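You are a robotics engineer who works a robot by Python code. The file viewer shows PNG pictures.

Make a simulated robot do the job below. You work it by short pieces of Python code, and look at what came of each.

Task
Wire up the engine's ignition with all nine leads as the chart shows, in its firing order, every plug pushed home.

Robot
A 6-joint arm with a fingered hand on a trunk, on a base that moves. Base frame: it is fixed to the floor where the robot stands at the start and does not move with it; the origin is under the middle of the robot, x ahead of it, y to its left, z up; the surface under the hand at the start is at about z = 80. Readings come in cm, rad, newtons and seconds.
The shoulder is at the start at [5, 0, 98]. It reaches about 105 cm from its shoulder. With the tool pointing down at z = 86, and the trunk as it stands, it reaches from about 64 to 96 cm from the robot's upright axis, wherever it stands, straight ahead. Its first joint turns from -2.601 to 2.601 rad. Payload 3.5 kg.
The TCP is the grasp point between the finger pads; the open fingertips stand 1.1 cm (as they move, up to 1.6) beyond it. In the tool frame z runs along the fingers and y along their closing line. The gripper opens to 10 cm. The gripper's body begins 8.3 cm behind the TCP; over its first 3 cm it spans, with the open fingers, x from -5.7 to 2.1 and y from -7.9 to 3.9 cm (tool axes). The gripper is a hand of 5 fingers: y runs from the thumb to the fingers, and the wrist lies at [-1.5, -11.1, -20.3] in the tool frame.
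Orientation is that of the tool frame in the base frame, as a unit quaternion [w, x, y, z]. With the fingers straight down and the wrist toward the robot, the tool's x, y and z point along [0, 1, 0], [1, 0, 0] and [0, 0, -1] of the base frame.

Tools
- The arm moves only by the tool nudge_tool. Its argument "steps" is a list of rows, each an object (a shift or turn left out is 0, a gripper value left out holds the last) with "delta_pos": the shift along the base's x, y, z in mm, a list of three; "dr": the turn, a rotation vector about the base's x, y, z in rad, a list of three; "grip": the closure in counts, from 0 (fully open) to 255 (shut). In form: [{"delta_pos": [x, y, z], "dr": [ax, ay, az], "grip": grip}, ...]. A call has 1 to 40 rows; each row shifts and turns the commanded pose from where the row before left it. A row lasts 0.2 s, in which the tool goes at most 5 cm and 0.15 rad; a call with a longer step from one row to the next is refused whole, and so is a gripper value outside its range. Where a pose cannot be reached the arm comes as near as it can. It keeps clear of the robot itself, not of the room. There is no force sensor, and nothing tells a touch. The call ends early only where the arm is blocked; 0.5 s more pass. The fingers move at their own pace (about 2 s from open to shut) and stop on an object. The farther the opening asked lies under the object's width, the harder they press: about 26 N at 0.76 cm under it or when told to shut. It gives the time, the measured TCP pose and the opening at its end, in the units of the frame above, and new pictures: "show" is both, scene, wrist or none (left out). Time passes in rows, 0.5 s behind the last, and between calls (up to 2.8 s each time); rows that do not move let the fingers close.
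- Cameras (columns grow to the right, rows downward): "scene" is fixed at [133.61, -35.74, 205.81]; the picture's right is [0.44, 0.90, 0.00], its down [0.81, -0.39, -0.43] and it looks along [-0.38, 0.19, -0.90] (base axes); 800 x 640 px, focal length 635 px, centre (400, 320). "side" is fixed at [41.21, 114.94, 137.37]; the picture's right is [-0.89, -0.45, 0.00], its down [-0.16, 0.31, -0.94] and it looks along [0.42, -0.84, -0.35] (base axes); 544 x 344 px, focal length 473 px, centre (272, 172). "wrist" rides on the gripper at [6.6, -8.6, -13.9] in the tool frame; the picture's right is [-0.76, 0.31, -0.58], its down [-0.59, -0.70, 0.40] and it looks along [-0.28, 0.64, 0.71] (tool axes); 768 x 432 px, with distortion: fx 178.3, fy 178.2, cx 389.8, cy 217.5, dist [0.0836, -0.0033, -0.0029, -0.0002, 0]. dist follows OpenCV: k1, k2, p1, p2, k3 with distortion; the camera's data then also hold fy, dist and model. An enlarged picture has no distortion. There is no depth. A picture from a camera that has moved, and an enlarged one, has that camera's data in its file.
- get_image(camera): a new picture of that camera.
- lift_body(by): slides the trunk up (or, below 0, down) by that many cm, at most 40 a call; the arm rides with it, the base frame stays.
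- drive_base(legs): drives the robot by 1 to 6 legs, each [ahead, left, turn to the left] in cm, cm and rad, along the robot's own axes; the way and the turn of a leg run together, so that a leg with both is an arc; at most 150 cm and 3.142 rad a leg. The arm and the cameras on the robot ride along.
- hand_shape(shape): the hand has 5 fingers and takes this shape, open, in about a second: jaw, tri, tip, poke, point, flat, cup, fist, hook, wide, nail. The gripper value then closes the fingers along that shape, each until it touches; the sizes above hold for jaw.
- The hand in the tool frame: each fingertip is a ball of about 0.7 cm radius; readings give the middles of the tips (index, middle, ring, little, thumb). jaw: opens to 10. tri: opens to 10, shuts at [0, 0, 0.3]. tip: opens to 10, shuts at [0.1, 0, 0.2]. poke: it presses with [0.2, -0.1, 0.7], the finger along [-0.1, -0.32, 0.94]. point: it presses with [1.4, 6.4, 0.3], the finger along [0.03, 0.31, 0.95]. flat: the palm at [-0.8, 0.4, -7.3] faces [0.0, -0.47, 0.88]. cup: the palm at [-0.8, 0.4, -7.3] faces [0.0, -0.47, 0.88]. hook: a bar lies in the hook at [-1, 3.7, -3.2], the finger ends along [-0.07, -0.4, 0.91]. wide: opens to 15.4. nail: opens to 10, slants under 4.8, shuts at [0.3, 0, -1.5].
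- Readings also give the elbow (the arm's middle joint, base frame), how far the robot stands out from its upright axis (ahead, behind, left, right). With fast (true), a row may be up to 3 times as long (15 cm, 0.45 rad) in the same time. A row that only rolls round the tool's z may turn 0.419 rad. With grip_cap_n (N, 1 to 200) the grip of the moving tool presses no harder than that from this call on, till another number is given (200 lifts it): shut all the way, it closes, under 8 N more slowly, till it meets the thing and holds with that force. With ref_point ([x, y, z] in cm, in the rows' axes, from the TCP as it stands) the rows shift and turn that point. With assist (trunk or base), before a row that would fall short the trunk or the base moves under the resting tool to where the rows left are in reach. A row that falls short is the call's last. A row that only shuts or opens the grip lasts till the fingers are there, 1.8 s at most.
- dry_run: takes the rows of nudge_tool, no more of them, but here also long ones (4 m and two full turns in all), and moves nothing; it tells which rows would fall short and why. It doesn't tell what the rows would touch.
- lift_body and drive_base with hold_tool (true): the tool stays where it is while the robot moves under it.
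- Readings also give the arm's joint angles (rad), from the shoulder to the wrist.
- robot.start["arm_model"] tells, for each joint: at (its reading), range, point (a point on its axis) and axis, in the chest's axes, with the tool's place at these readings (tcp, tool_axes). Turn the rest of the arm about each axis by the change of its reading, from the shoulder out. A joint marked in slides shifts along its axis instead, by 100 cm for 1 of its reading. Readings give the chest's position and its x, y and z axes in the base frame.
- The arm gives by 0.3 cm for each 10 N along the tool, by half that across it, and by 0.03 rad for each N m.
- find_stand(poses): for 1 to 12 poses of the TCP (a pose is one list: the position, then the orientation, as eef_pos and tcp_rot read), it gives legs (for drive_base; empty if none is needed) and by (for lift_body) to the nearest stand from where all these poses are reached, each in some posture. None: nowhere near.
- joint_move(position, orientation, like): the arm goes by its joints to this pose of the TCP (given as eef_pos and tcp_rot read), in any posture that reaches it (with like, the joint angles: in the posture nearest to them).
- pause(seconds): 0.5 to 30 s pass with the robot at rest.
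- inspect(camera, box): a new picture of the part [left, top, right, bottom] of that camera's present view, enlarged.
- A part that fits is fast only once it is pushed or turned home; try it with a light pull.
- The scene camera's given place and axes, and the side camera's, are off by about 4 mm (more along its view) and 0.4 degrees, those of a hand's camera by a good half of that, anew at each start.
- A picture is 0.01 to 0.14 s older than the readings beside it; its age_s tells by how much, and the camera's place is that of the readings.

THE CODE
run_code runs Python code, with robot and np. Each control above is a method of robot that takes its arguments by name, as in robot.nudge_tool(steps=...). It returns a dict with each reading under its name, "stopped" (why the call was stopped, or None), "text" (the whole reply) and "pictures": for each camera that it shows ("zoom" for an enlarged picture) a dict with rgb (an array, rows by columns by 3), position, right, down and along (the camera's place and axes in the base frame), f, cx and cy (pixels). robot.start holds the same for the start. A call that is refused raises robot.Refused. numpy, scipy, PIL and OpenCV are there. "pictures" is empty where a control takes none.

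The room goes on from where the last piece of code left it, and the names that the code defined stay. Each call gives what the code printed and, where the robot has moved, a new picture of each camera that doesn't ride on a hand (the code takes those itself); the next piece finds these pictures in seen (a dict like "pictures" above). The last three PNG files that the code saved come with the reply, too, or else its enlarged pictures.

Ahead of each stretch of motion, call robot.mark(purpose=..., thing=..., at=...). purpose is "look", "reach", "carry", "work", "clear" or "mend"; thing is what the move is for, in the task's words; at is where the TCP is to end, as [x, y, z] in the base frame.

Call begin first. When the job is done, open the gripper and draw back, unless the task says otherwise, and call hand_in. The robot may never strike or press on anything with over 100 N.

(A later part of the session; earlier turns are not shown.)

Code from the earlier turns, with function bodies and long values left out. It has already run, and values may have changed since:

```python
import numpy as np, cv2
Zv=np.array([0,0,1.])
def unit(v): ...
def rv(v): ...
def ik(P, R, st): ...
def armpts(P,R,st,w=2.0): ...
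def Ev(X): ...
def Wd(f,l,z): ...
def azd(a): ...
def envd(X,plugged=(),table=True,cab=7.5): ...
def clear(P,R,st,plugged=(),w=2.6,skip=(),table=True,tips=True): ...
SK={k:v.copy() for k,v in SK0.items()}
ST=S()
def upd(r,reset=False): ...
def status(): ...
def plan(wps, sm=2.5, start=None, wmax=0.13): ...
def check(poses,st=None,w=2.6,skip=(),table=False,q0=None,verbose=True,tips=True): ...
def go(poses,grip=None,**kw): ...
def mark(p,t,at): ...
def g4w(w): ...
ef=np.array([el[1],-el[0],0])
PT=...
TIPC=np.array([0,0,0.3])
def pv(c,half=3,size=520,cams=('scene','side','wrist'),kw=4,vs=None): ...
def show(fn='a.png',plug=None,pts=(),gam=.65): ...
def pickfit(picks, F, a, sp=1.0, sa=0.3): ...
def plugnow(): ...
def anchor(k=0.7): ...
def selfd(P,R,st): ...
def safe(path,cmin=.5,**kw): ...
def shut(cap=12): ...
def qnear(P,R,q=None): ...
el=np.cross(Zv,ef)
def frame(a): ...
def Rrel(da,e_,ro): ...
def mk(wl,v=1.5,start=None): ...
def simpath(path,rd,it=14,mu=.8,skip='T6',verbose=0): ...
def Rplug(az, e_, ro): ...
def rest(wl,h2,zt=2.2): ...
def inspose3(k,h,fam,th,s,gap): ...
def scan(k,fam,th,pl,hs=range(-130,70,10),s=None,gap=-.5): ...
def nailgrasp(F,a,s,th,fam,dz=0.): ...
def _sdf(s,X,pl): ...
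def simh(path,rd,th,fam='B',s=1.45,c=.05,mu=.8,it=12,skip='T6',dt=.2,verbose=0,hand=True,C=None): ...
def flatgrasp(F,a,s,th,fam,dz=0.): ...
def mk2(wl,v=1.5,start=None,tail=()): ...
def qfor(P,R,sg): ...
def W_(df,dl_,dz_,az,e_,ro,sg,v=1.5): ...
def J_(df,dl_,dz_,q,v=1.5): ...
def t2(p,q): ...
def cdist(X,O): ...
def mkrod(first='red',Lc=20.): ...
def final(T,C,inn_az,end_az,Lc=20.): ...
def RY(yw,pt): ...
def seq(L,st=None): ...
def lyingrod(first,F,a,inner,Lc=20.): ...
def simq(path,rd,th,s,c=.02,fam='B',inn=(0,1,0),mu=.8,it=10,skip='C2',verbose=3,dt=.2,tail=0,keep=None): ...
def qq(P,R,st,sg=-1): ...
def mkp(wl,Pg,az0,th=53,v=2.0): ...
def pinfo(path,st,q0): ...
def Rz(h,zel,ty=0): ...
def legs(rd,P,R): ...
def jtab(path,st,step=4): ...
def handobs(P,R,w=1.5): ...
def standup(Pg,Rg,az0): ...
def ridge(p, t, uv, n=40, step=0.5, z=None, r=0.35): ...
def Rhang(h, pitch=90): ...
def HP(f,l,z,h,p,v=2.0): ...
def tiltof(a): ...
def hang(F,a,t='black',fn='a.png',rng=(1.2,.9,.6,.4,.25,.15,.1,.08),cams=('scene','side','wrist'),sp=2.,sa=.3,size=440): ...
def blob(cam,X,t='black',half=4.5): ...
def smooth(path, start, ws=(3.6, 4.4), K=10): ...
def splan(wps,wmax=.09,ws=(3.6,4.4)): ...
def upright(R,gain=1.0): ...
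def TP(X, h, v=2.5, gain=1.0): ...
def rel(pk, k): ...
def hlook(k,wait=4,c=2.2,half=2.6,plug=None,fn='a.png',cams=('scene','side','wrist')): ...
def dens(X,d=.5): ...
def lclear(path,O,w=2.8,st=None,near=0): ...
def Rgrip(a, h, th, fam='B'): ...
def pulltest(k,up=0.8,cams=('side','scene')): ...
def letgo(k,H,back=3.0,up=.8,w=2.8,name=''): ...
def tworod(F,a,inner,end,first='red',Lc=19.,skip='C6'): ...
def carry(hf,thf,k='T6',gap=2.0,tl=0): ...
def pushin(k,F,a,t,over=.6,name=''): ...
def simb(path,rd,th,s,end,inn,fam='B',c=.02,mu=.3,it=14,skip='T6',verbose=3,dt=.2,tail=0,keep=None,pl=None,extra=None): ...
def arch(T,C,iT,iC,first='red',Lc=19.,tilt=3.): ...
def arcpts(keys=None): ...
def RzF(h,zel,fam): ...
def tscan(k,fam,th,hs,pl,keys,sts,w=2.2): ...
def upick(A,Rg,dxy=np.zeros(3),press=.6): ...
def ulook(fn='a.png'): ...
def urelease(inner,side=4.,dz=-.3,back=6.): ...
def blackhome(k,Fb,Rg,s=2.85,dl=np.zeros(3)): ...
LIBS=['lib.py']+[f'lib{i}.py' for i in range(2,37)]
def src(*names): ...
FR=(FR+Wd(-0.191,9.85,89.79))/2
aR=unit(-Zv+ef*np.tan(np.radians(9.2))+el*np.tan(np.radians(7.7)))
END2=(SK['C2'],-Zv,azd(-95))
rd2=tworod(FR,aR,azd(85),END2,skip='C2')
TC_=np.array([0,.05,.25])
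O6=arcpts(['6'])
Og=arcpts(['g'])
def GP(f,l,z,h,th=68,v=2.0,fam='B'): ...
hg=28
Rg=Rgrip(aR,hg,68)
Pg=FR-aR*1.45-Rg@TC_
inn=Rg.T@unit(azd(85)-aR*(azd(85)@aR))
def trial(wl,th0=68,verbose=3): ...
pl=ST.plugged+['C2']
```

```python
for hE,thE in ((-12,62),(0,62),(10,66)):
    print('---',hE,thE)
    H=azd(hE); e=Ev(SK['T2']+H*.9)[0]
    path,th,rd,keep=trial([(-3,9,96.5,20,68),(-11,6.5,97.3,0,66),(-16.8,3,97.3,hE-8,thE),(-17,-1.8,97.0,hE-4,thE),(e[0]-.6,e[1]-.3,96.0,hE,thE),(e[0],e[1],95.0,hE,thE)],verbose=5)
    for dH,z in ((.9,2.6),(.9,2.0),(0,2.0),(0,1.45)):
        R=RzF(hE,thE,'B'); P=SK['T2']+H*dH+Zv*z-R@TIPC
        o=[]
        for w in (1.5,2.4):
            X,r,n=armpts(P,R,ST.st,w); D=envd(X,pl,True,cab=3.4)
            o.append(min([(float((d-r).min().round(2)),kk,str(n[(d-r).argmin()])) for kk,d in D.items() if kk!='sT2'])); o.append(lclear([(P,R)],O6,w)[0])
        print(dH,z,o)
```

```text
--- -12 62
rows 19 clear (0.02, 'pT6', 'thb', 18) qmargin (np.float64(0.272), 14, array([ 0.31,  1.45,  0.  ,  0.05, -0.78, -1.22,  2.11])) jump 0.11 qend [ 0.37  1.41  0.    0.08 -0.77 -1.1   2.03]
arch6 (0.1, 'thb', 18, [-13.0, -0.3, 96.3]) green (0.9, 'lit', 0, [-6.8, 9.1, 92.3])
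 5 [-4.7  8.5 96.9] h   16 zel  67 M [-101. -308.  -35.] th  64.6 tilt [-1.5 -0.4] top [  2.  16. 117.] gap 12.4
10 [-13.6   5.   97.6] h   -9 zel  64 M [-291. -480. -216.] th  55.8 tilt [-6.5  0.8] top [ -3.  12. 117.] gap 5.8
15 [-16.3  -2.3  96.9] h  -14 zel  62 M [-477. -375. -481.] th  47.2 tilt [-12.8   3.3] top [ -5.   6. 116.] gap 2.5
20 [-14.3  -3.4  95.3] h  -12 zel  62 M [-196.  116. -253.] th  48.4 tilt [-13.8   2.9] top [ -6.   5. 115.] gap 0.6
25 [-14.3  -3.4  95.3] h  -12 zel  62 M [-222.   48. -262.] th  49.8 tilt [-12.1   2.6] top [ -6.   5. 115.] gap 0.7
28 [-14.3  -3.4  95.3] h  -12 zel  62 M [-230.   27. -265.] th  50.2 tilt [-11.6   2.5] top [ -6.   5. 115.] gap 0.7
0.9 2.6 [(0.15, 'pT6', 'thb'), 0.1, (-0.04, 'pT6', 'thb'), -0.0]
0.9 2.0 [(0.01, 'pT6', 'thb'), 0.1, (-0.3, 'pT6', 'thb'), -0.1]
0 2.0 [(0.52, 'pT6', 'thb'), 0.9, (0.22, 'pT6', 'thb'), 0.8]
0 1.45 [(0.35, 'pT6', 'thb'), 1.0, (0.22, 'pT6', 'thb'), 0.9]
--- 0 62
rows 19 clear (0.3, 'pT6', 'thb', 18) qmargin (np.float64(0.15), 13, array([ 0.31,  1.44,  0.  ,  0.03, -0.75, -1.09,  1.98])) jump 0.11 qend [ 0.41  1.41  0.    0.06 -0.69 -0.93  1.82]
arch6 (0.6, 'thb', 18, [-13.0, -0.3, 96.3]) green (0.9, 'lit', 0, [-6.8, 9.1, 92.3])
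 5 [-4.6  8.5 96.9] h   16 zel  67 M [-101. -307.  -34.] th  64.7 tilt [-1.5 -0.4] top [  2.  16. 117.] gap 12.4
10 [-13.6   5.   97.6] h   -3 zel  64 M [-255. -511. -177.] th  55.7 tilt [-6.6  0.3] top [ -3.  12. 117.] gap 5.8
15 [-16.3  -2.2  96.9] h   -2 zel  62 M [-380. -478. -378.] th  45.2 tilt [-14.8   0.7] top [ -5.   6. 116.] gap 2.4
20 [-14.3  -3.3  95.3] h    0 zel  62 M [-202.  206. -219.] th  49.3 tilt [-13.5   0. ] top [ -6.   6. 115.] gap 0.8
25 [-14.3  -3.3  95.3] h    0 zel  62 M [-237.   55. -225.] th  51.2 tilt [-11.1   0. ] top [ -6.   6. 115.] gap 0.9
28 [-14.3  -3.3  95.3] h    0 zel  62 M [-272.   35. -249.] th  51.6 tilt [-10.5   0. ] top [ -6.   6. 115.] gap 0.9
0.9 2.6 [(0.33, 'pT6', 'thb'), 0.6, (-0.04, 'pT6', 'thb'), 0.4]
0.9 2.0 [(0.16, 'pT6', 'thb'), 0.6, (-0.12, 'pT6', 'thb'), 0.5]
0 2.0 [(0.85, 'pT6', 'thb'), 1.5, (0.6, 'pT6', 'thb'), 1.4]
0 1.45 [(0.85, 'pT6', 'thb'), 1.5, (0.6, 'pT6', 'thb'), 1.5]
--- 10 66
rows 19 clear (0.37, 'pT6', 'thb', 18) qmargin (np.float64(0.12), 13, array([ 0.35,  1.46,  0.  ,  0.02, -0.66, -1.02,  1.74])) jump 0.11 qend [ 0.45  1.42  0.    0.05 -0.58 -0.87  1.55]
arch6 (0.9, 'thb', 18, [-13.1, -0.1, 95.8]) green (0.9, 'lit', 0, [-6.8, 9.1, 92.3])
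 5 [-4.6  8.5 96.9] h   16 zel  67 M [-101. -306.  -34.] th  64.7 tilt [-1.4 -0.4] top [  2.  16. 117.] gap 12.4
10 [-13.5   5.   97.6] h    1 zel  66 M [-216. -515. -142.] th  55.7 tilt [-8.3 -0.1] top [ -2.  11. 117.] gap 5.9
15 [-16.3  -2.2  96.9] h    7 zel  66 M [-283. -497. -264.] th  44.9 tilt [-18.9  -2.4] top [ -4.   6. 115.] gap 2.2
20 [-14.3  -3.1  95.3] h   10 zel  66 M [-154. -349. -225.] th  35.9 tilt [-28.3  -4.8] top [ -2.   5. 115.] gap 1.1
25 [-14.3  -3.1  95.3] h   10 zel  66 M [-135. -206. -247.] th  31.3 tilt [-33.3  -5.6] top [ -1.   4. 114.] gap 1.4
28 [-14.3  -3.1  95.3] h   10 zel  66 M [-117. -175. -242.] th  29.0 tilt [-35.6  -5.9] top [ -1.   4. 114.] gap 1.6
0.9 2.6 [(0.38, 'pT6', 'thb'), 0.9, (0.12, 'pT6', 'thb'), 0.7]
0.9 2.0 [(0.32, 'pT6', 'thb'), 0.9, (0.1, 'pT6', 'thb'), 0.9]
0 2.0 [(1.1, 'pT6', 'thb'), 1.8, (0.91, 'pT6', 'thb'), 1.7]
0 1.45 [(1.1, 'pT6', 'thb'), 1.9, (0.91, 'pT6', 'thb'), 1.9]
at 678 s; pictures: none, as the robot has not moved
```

```python
H=azd(-30); P0=ST.Pc-Zv*.25
Rg=Rgrip(aR,28,68); Pg=FR-aR*1.45-Rg@TC_
Ppre=Pg-azd(28)*2.0+Zv*1.6
pathA=[(P0,ST.Rc)]*3+plan([(P0-H*3.0+Zv*1.4,None,1.0),(Wd(-4.0,11.5,94.3),Rgrip(aR,0,68),1.5),(Ppre,Rg,1.2)],start=(P0,ST.Rc),sm=2.0)
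if 'C2' not in ST.plugged: ST.plugged.append('C2')
print(safe(pathA[5:],.2,w=2.5),lclear(pathA,Og,2.5),lclear(pathA,dens(rd2.X[:-2]),2.5,near=0),lclear(pathA,O6,2.5))
redax=np.array([FR-aR*s for s in np.linspace(0,3.3,12)])
for i,(P,R) in enumerate(pathA):
    print(i,Ev(P)[0].round(1),clear(P,R,ST.st,ST.plugged,w=2.5),'red',lclear([(P,R)],redax,2.5)[0]-.45,'g',lclear([(P,R)],Og,2.5)[0])
```

```text
rows 12 clear (0.79, 'pC2', 'idx', 0) qmargin (np.float64(0.432), 0, array([ 0.05,  1.41,  0.  ,  0.25, -0.81, -1.52,  2.52])) jump 0.17 qend [ 0.32  1.38  0.    0.12 -0.38 -0.62  1.4 ]
   self 6.36
True (0.1, 'lit', 4, [-8.1, 15.4, 93.6]) (0.9, 'idx', 13, [-0.8, 9.3, 93.7]) (3.6, 'plm', 16, [-12.9, -0.5, 97.3])
0 [-0.  13.3 92.4] (0.23, 'pC2', 'idx') red 0.45 g 0.4
1 [-0.  13.3 92.4] (0.23, 'pC2', 'idx') red 0.45 g 0.4
2 [-0.  13.3 92.4] (0.23, 'pC2', 'idx') red 0.45 g 0.4
3 [-0.2 13.4 92.5] (0.23, 'pC2', 'idx') red 0.6500000000000001 g 0.3
4 [-0.7 13.7 92.8] (0.35, 'pC2', 'idx') red 1.1500000000000001 g 0.1
5 [-1.5 14.1 93.1] (0.79, 'pC2', 'idx') red 1.8499999999999999 g 0.2
6 [-2.2 14.5 93.5] (1.38, 'pC2', 'idx') red 2.55 g 0.1
7 [-2.7 14.4 93.8] (1.7, 'pC2', 'thb') red 2.65 g 0.2
8 [-3.1 13.7 93.9] (1.59, 'pC2', 'thb') red 2.25 g 0.4
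9 [-3.4 13.  94.1] (1.6, 'pC2', 'thb') red 1.95 g 0.6
10 [-3.7 12.2 94.2] (1.82, 'pC2', 'thb') red 1.7500000000000002 g 0.8
11 [-3.8 11.5 94.2] (2.03, 'pC2', 'thb') red 1.45 g 1.0
12 [-3.6 10.8 94. ] (2.02, 'pC2', 'thb') red 0.95 g 0.9
13 [-3.1 10.1 93.7] (1.99, 'pC2', 'thb') red 0.55 g 1.0
14 [-2.7  9.3 93.3] (2.12, 'pC2', 'thb') red 0.55 g 1.1
15 [-2.4  8.8 93.1] (2.33, 'pC2', 'thb') red 0.75 g 1.3
16 [-2.3  8.6 93. ] (2.42, 'pC2', 'thb') red 0.8500000000000001 g 1.4
at 678 s; pictures: scene, side
```

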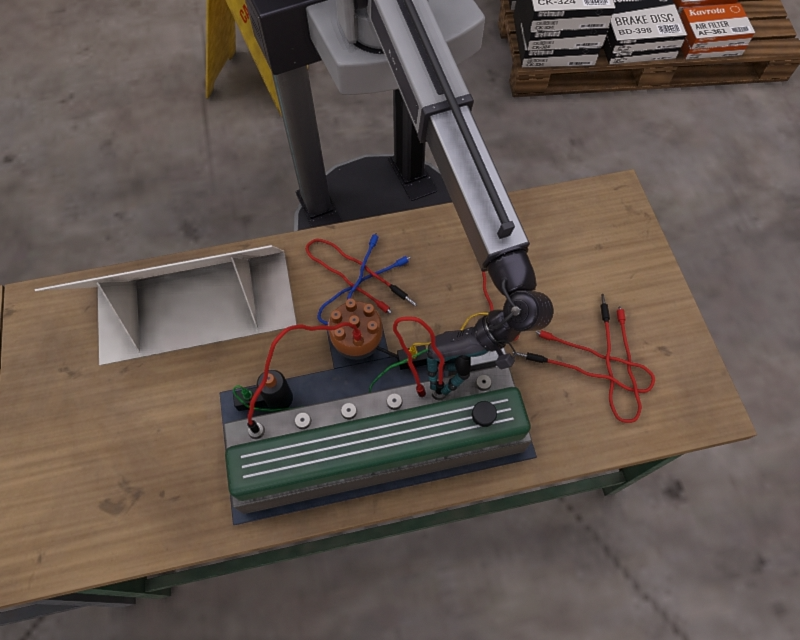

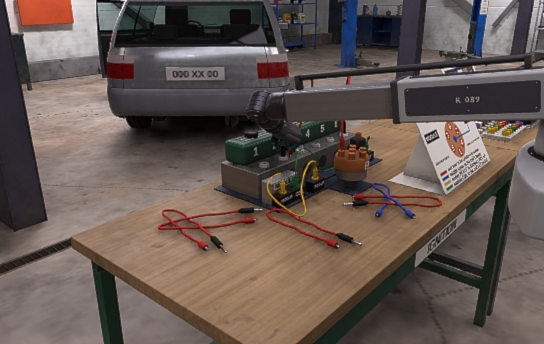

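```python
P1=P0-H*2.6+Zv*2.1
mark('clear','black plug in cylinder 2',P1)
go([(P0,ST.Rc)]*3+plan([(P1,None,1.0)],start=(P0,ST.Rc),sm=1.3),grip=g4w(2.5))
pathB=plan([(Wd(-3.9,11.5,94.5),Rgrip(aR,0,68),1.5),(Ppre,Rg,1.2)],sm=2.0)
print(lclear(pathB,Og,2.5),lclear(pathB,redax,2.5))
if safe(pathB,.3,w=2.5):
    mark('reach','red plug of lead 2',Pg); go(pathB); anchor()
    upd(robot.pause(seconds=1.5))
    F,a=hang(FR,aR,'red',rng=(.6,.4,.25,.15,.1,.08),sp=.6,sa=.15,size=520)
```

```text
t 680.0 P [100.07 -10.78  94.67] E [-2.243 14.541 94.67 ] err [ 0.013 -0.059  0.21 ] rerr [-0.002  0.001  0.001] w 2.95 stopped None
   q [ 0.045  1.435  0.     0.239 -0.812 -1.541  2.513] stand [-82.054  17.761 121.03 ] -0.032 idx [-0.07  2.03  0.35] thb [-0.01 -2.07  0.2 ]
(0.9, 'rng', 1, [-7.6, 13.6, 94.0]) (1.0, 'idx', 7, [-0.7, 9.4, 93.0])
rows 10 clear (1.37, 'pC2', 'thb', 2) qmargin (np.float64(0.501), 0, array([ 0.05,  1.43,  0.  ,  0.23, -0.81, -1.51,  2.49])) jump 0.17 qend [ 0.32  1.38  0.    0.12 -0.38 -0.63  1.39]
   self 6.42
t 683.1 P [ 98.71 -16.56  93.14] E [-2.213  8.603 93.14 ] err [ 0.064 -0.048  0.104] rerr [ 0.002  0.001 -0.002] w 2.95 stopped None
   q [ 0.319  1.381  0.     0.126 -0.375 -0.634  1.393] stand [-82.073  17.715 121.03 ] -0.032 idx [-0.07  2.03  0.35] thb [-0.01 -2.07  0.2 ]
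anchor: cam-tcp [-0.051  0.016 -0.117] Pc [ 98.673 -16.54   93.068]
red F [-0.18  9.91 89.82] tip [ 0.01 10.08 88.9 ] tilt [11.1 10.2] [('scene', 33, 0.041), ('side', 23, 0.032), ('wrist', 54, 0.022)]
at 685 s; pictures: scene, side, a.png
```

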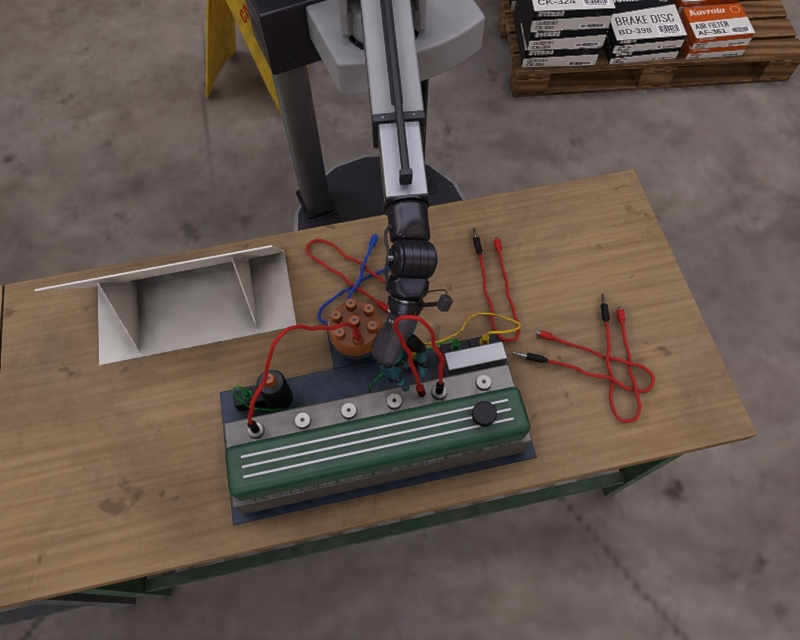

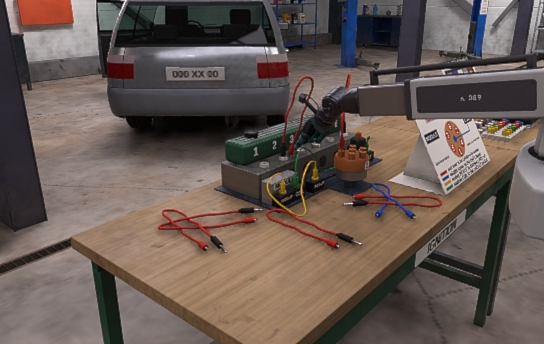

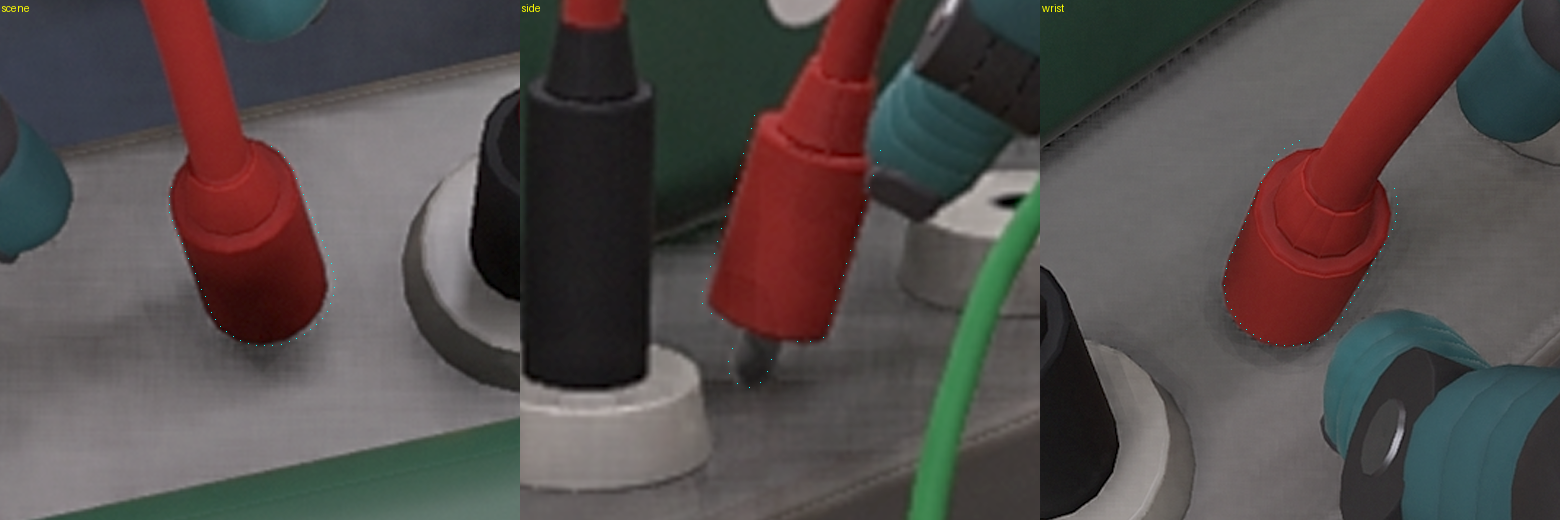

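```python
FR,aR=F,a
Rg=Rgrip(aR,30,68); Pg=FR-aR*1.45-Rg@TC_
path=plan([(Pg,Rg,.7)],sm=1.5)
print(clear(Pg,Rg,ST.st,ST.plugged,w=2.4),lclear(path,Og,2.4))
go(path,grip=g4w(2.2))
pv(FR-aR*1.45,2.8,size=560,kw=4); show('a.png',(FR,aR,'red'),pts=[ST.P+ST.R@ST.tips[0],ST.P+ST.R@ST.tips[4],FR-aR*1.45])
```

```text
(0.61, 'pC2', 'thb') (0.6, 'lit', 5, [-6.8, 8.6, 92.0])
t 686.0 P [100.45 -15.95  91.45] E [-0.664  9.603 91.45 ] err [-0.058  0.006  0.032] rerr [-0.004  0.005 -0.004] w 2.61 stopped None
   q [ 0.318  1.347  0.     0.138 -0.33  -0.553  1.375] stand [-82.064  17.717 121.03 ] -0.032 idx [0.06 1.78 0.4 ] thb [-0.01 -1.83  0.2 ]
at 686 s; pictures: scene, side, a.png
```

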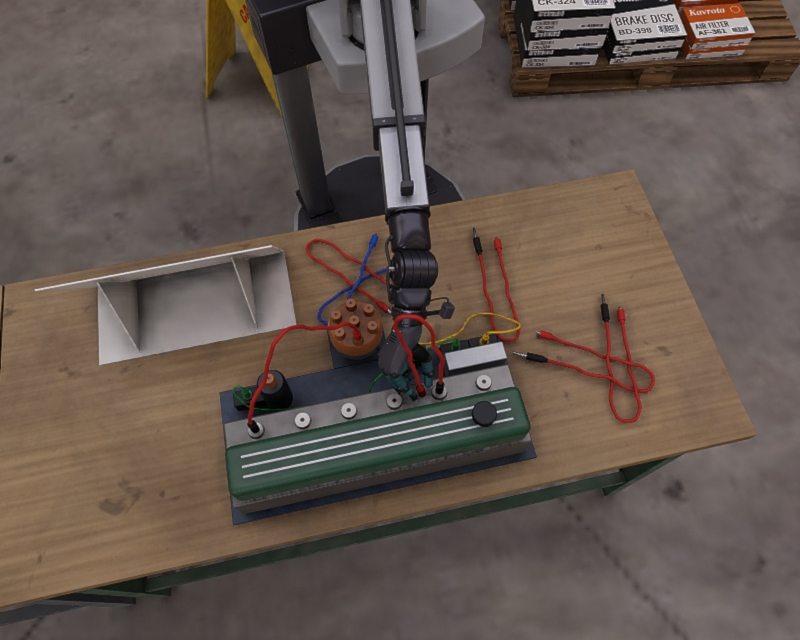

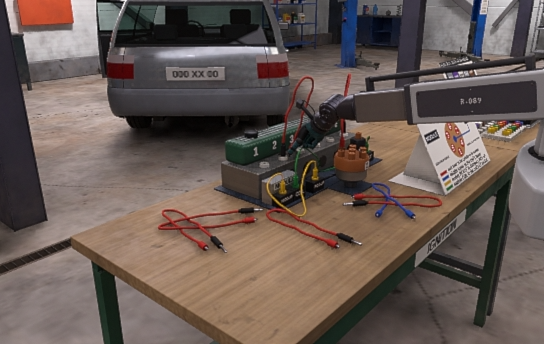

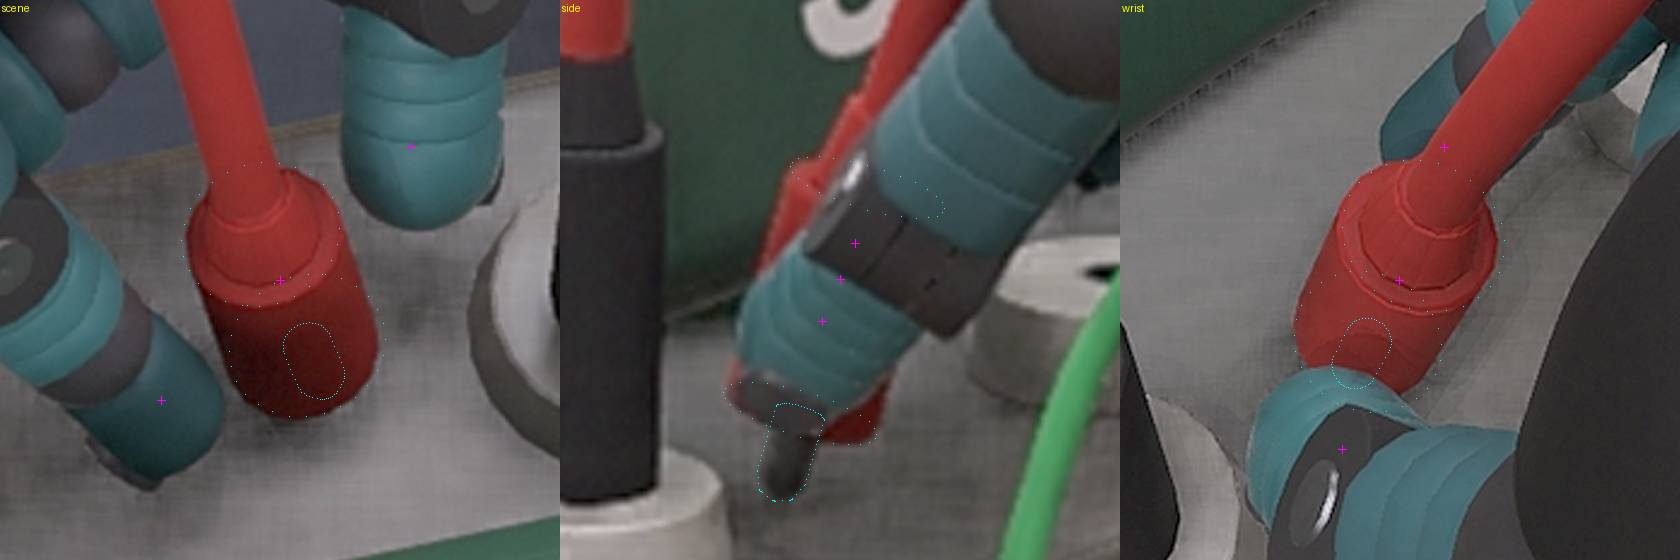

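```python
shut(10)
if ST.w>.9: shut(200)
pv(FR-aR*1.45,2.8,size=560,kw=4); show('a.png',(FR,aR,'red'),pts=[ST.P+ST.R@ST.tips[0],ST.P+ST.R@ST.tips[4],FR-aR*1.45])
```

```text
t 687.9 P [100.43 -15.95  91.45] E [-0.683  9.599 91.45 ] err [-0.078  0.006  0.032] rerr [-0.004  0.005 -0.004] w 0.97 stopped None
   q [ 0.318  1.347  0.     0.138 -0.33  -0.555  1.375] stand [-82.064  17.717 121.03 ] -0.032 idx [0.15 1.22 0.28] thb [-0.07 -1.26  0.32]
t 689.1 P [100.42 -15.95  91.42] E [-0.693  9.596 91.42 ] err [-0.088  0.006  0.002] rerr [-0.004  0.005 -0.004] w 0.8 stopped None
   q [ 0.318  1.347  0.     0.138 -0.33  -0.555  1.375] stand [-82.064  17.717 121.03 ] -0.032 idx [0.16 1.22 0.3 ] thb [ 0.53 -1.07  0.34]
at 690 s; pictures: scene, side, a.png
```

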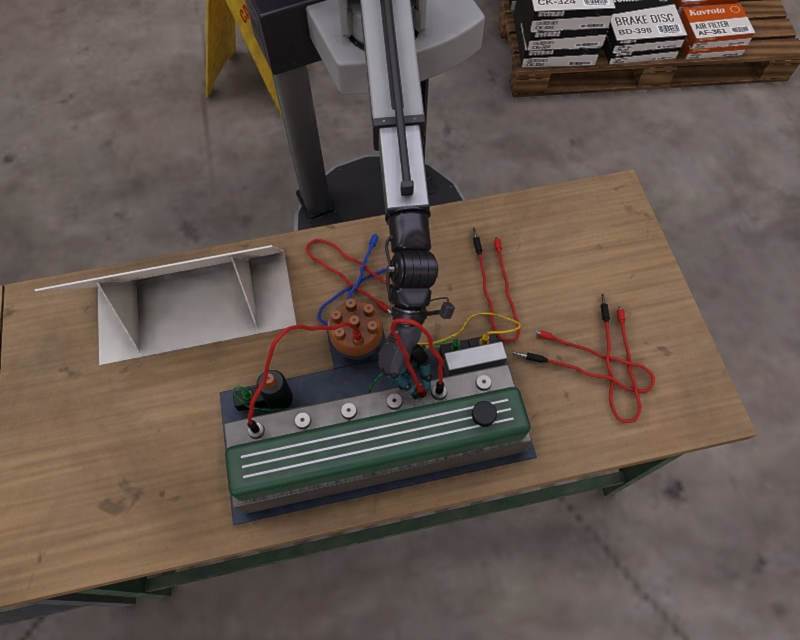

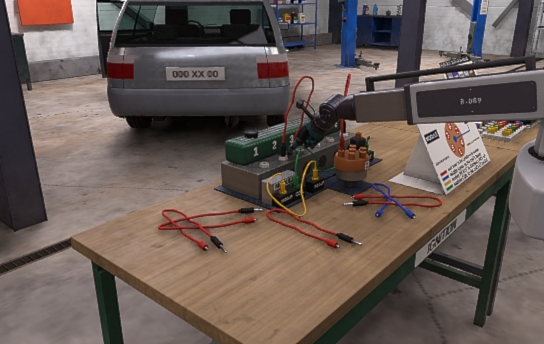

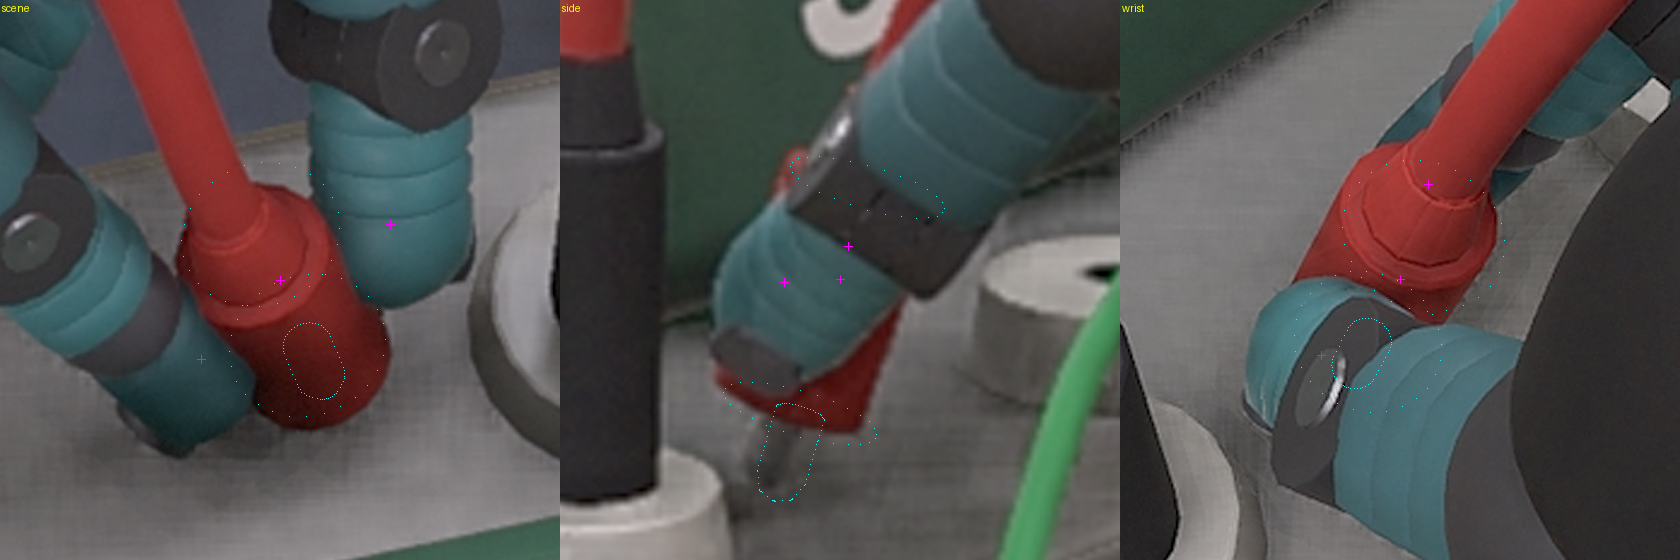

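```python
upd(robot.pause(seconds=1.0)); status()
F,a=hang(FR+Zv*.1,aR,'red',rng=(.4,.25,.15,.1,.08),sp=.4,sa=.15,size=520)
ST.Ft=ST.Rc.T@(F-ST.Pc); ST.at=ST.Rc.T@a; ST.t='red'
print(ST.Ft.round(2),ST.at.round(3))
for j in (0,4):
    d=ST.tips[j]-ST.Ft; s=d@ST.at; print(j,'s',round(-s,2),'radial',(d-s*ST.at).round(2))
```

```text
t 690.8 P [100.44 -15.95  91.44] E [-0.674  9.601 91.44 ] err [-0.068  0.006  0.022] rerr [-0.004  0.005 -0.004] w 0.81 stopped None
   q [ 0.318  1.347  0.     0.138 -0.33  -0.555  1.375] stand [-82.064  17.717 121.03 ] -0.032 idx [0.08 1.3  0.27] thb [ 0.18 -1.1   0.26]
red F [-0.06  9.79 89.91] tip [ 0.13  9.96 88.99] tilt [11.4 10.6] [('scene', 23, 0.016), ('side', 9, 0.046), ('wrist', 32, 0.023)]
[-0.45  0.21  1.54] [-0.368 -0.003  0.93 ]
0 s 1.38 radial [0.02 1.09 0.01]
4 s 1.42 radial [ 0.11 -1.31  0.04]
at 691 s; pictures: scene, side, a.png
```

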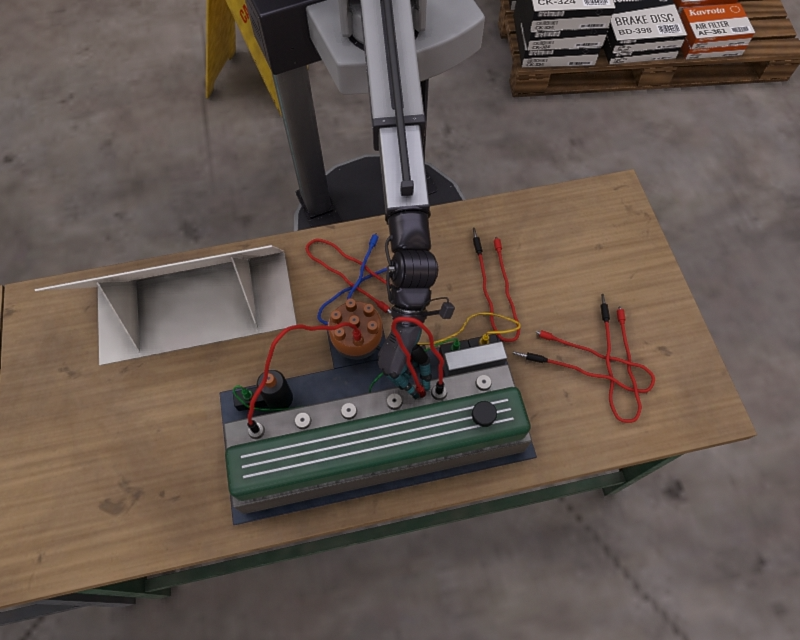

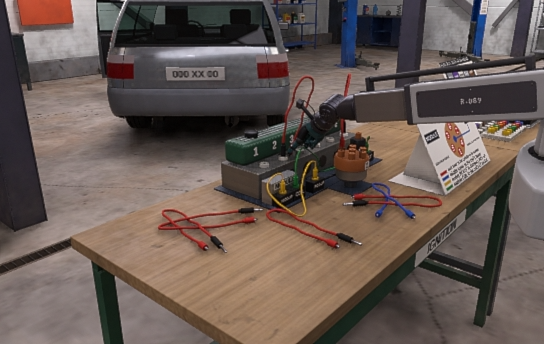

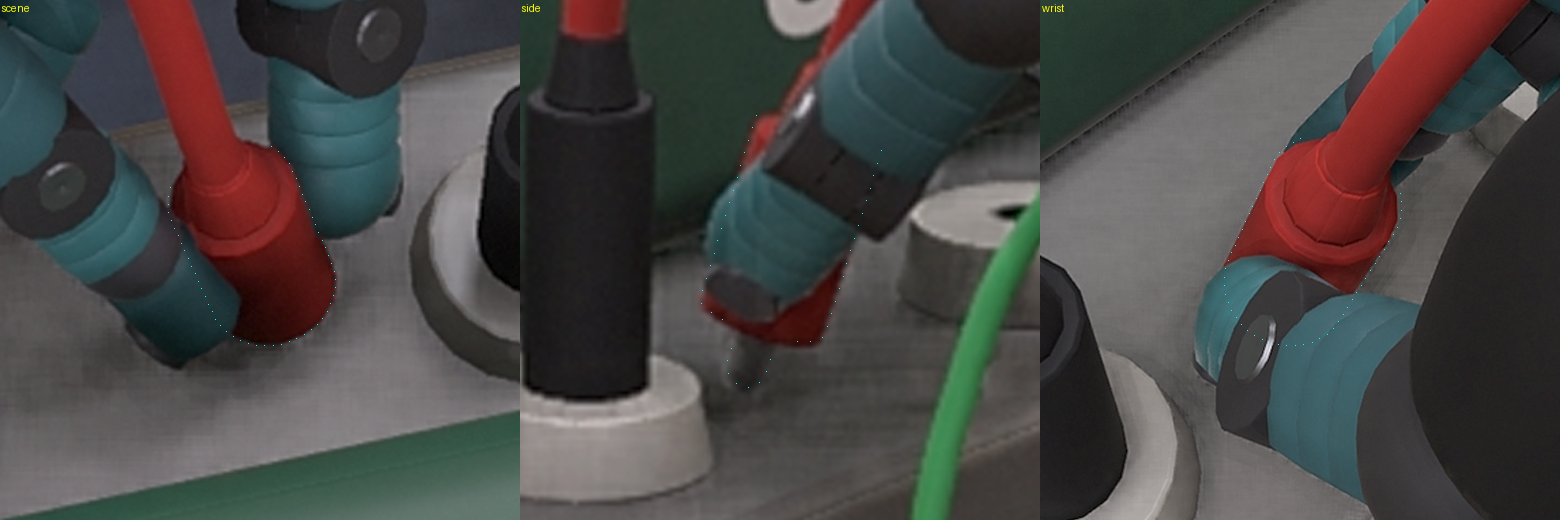

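```python
hE,thE=-5,62; H=azd(hE); e=Ev(SK['T2']+H*.3)[0]
Pg,Rg=ST.Pc,ST.Rc
wl=[(-3,9,96.5,20,68),(-11,6.5,97.3,0,66),(-16.8,3,97.3,hE-8,thE),(-17,-1.8,97.0,hE-4,thE),(e[0]-.5,e[1]-.2,96.6,hE,thE),(e[0],e[1],96.2,hE,thE)]
path=plan([(Pg+Zv*1.5-azd(30)*.3,Rg,1.0)]+[GP(*w,v=1.8) for w in wl[:-2]]+[GP(*w,v=.9) for w in wl[-2:]],sm=2.5)
print(lclear(path,O6,1.5),lclear(path,Og,1.5))
if safe(path,.2,w=1.5):
    mark('carry','red plug of lead 2 to tower 2',path[-1][0]); go(path); anchor()
    upd(robot.pause(seconds=3)); print(ST.w)
    pv(SK['T2']+Zv*2.5,3.5,size=600,kw=4); show('a.png',None,pts=[SK['T2']])
```

```text
(1.0, 'thb', 21, [-12.9, -0.4, 96.8]) (0.7, 'lit', 0, [-6.8, 9.1, 92.3])
rows 22 clear (0.8, 'pT6', 'thb', 21) qmargin (np.float64(0.207), 15, array([ 0.32,  1.45,  0.  ,  0.04, -0.76, -1.14,  2.03])) jump 0.14 qend [ 0.39  1.43  0.    0.06 -0.72 -1.02  1.9 ]
   self 6.56
t 695.7 P [ 83.64 -25.1   96.48] E [-14.865  -3.227  96.48 ] err [0.056 0.045 0.015] rerr [ 0.001  0.001 -0.006] w 0.69 stopped None
   q [ 0.391  1.435  0.     0.059 -0.723 -1.025  1.899] stand [-82.091  17.701 121.03 ] -0.032 idx [0.08 1.3  0.27] thb [ 0.26 -1.1   0.25]
anchor: cam-tcp [-0.059 -0.028 -0.036] Pc [ 83.603 -25.123  96.463]
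0.66
at 700 s; pictures: scene, side, a.png
```

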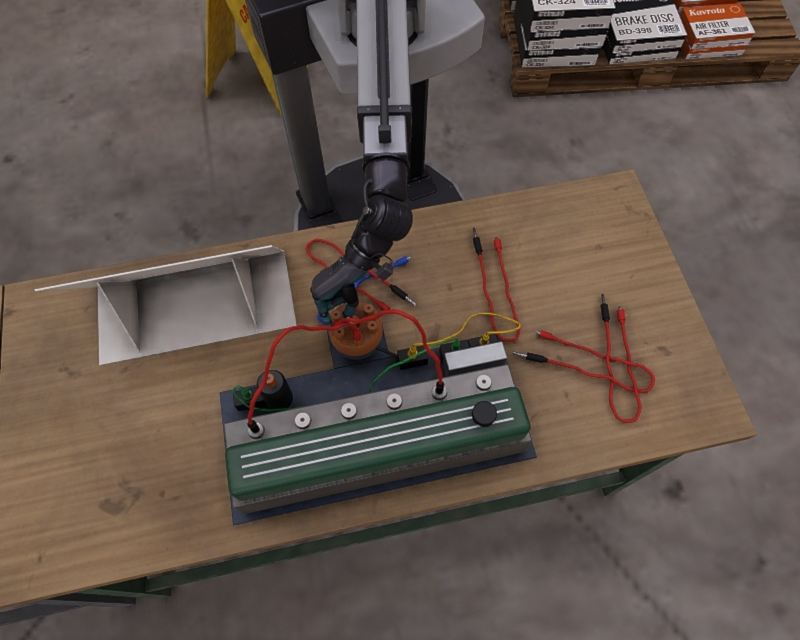

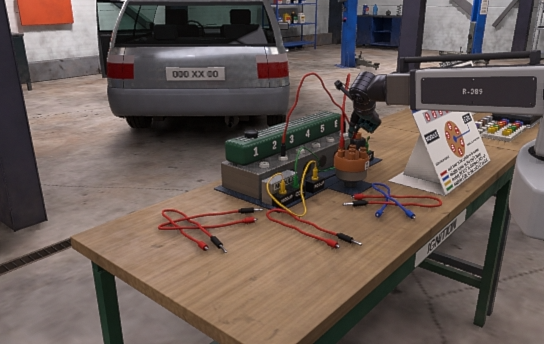

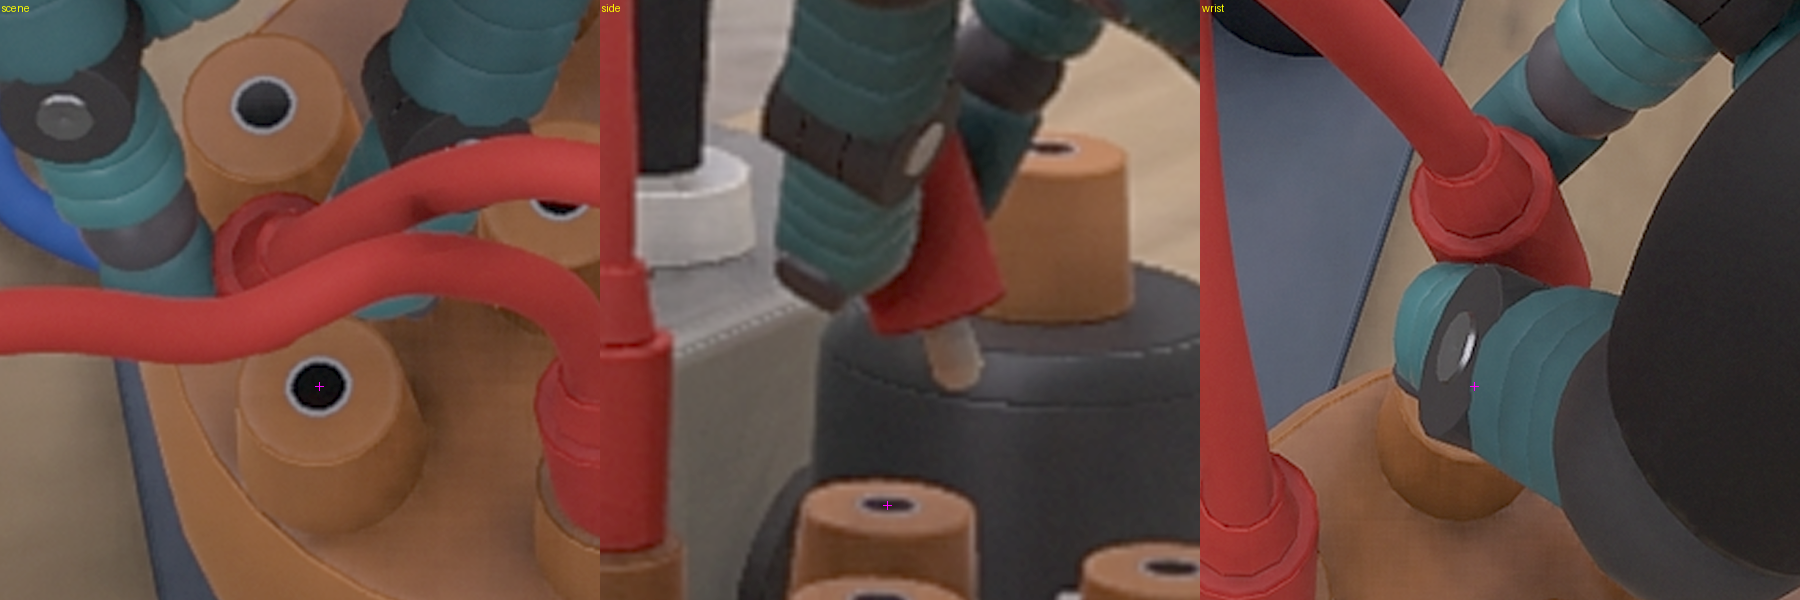

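```python
F0,a0=plugnow()
F,a=pickfit([(-2.45,279,257),(0,938,312),(.7,958,367),(-2.45,1483,202)],F0,unit(-Zv-H*.4))
print(Ev(F),tiltof(a),Ev(F+a*.7)-Ev(SK['T2']))
F,a=hang(F,a,'red',rng=(.3,.2,.15,.1,.08),sp=.3,sa=.1,size=600)
Ft=ST.Rc.T@(F-ST.Pc); at=ST.Rc.T@a; print(Ft.round(2),at.round(3),'th',np.degrees(np.arctan2(at[2],-at[0])))
for j in (0,4):
    d=ST.tips[j]-Ft; s=d@at; print(j,'s',round(-s,2),'radial',(d-s*at).round(2))
print(Ev(F+a*.7)-Ev(SK['T2']))
```

```text
resid [0.07, 0.02, 0.02, 0.07]
[[-15.258  -3.883  94.735]] [-14.7 -12.8] [[-0.367 -0.769  1.575]]
red F [-15.49  -3.73  94.85] tip [-15.88  -3.82  93.99] tilt [-24.3  -5.3] [('scene', 8, 0.008), ('side', 20, 0.027), ('wrist', 24, 0.009)]
[-1.24  0.53  1.17] [-0.78   0.129  0.613] th 38.171770878490626
0 s 1.48 radial [0.17 0.96 0.01]
4 s 1.39 radial [-0.17 -1.32  0.06]
[[-0.711 -0.529  1.717]]
at 704 s; pictures: a.png
```

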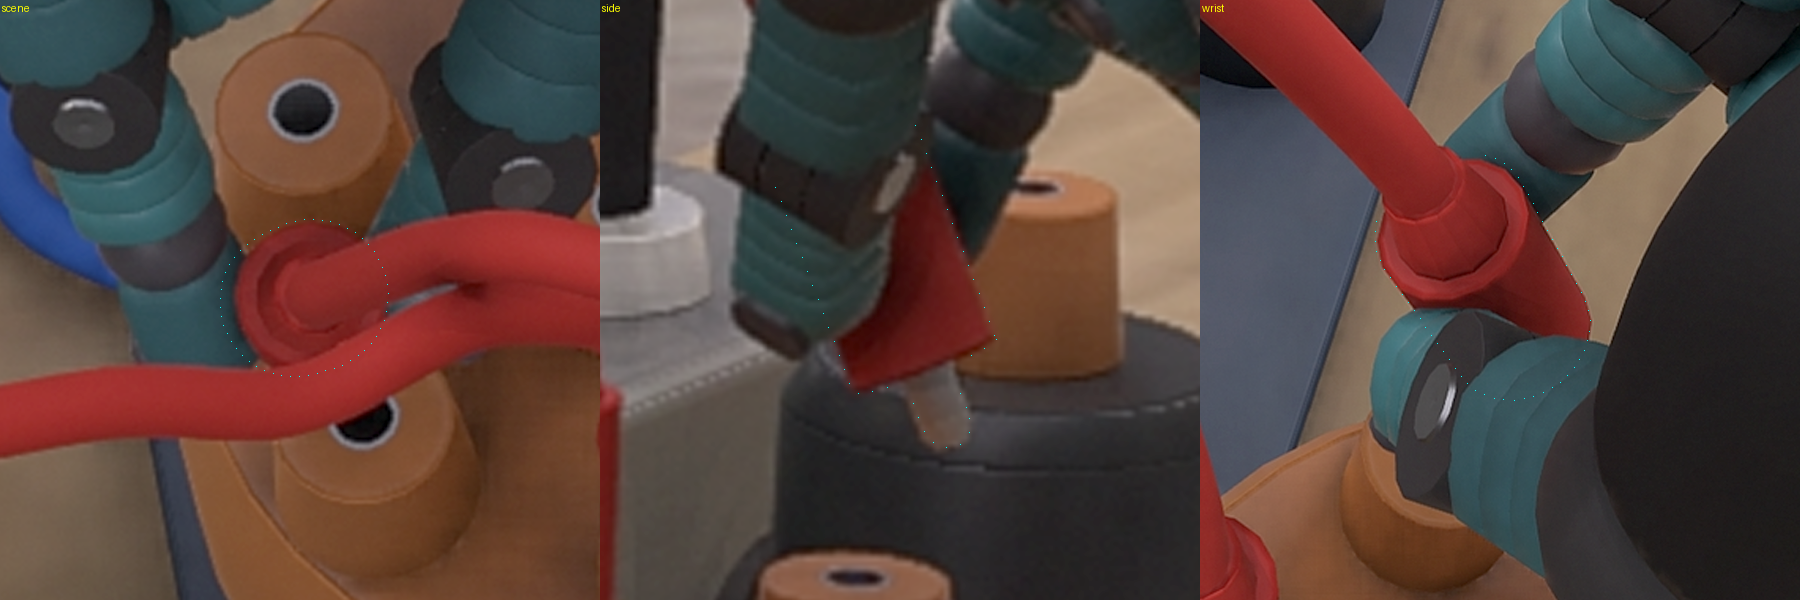

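```python
code='''
def aimball(F,a,t,k,gap,D=np.eye(3),off=np.zeros(3)):
    # pose that puts the round end of the pin 'gap' over the hole; D turns the hand about that end
    B=F+a*(PT[t]['Lp']-PT[t]['rp']); tgt=SK[k]+Zv*(gap+PT[t]['rp'])+off
    ST.Ft=ST.Rc.T@(F-ST.Pc); ST.at=ST.Rc.T@a; ST.t=t
    return tgt+D@(ST.Pc-B),D@ST.Rc
def unroll(a,frac=1.):
    # turn that takes out the lean along the pinch line only
    y=ST.Rc[:,1].copy(); y[2]=0; y=unit(y); ax=np.cross(Zv,y); ang=np.arcsin(a@y)
    D=rv(ax*ang*frac)
    if abs((D@a)@y)>abs(a@y): D=D.T
    return D
def GP(f,l,z,h,th=68,v=2.0,fam='B'):
    R=RzF(h,th,fam); return (Wd(f,l,z)-R@TIPC,R,v)
def inhand(F,a):
    Ft=ST.Rc.T@(F-ST.Pc); at=ST.Rc.T@a; o=[]
    for j in (0,4):
        d=ST.tips[j]-Ft; s=d@at; o.append((round(float(-s),2),(d-s*at).round(2).tolist()))
    print('in hand',Ft.round(2),at.round(3),'th',np.degrees(np.arctan2(at[2],abs(at[0]))).round(1),o)
'''
open('lib37.py','w').write(code); exec(code); LIBS.append('lib37.py')
D=unroll(a); P2,R2=aimball(F,a,'red','T2',.4,D); print(tiltof(D@a),Ev(P2))
path=plan([(P2+Zv*.35,R2,.5),(P2,R2,.3)],sm=1.3)
print(lclear(path,O6,1.5)); 
X,r,n=armpts(P2,R2,ST.st,1.5); D_=envd(X,ST.plugged,True,cab=3.4); print(sorted([(float((d-r).min().round(2)),kk,str(n[(d-r).argmin()])) for kk,d in D_.items()])[:3])
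mark('carry','red plug of lead 2 to tower 2',P2); go(path); upd(robot.pause(seconds=2.5)); print(ST.w)
F,a=hang(*plugnow(),'red',rng=(.4,.3,.2,.15,.1,.08),sp=.3,sa=.1,size=600); inhand(F,a); print(Ev(F+a*.7)-Ev(SK['T2']))
pv(SK['T2']+Zv*1.3,2.4,size=600,vs=ST.vs); show('b.png',(F,a,'red'),pts=[SK['T2']])
```

```text
[-23.7   1.4] [[-14.212  -3.023  95.457]]
(0.3, 'thb', 3, [-13.0, -0.3, 96.3])
[(0.13, 'pT6', 'thb'), (1.91, 'sT2', 'idx'), (2.2, 'sT6', 'thb')]
t 705.7 P [ 84.29 -25.07  95.42] E [-14.24   -3.045  95.42 ] err [-0.033 -0.015 -0.037] rerr [-0.004 -0.004  0.005] w 0.67 stopped None
   q [ 0.428  1.438  0.     0.066 -0.567 -0.998  1.833] stand [-82.091  17.701 121.03 ] -0.032 idx [0.06 1.4  0.29] thb [-0.03 -1.04  0.33]
0.69
red F [-14.67  -3.6   93.61] tip [-15.    -3.64  92.72] tilt [-20.3  -2.4] [('scene', 11, 0.031), ('side', 19, 0.025), ('wrist', 21, 0.01)]
in hand [-1.17  0.85  1.36] [-0.733  0.193  0.653] th 41.7 [(1.5, [0.14, 0.84, -0.09]), (2.02, [-0.14, -1.45, 0.27])]
[[ 0.159 -0.355  0.454]]
at 709 s; pictures: scene, side, a.png, b.png
```

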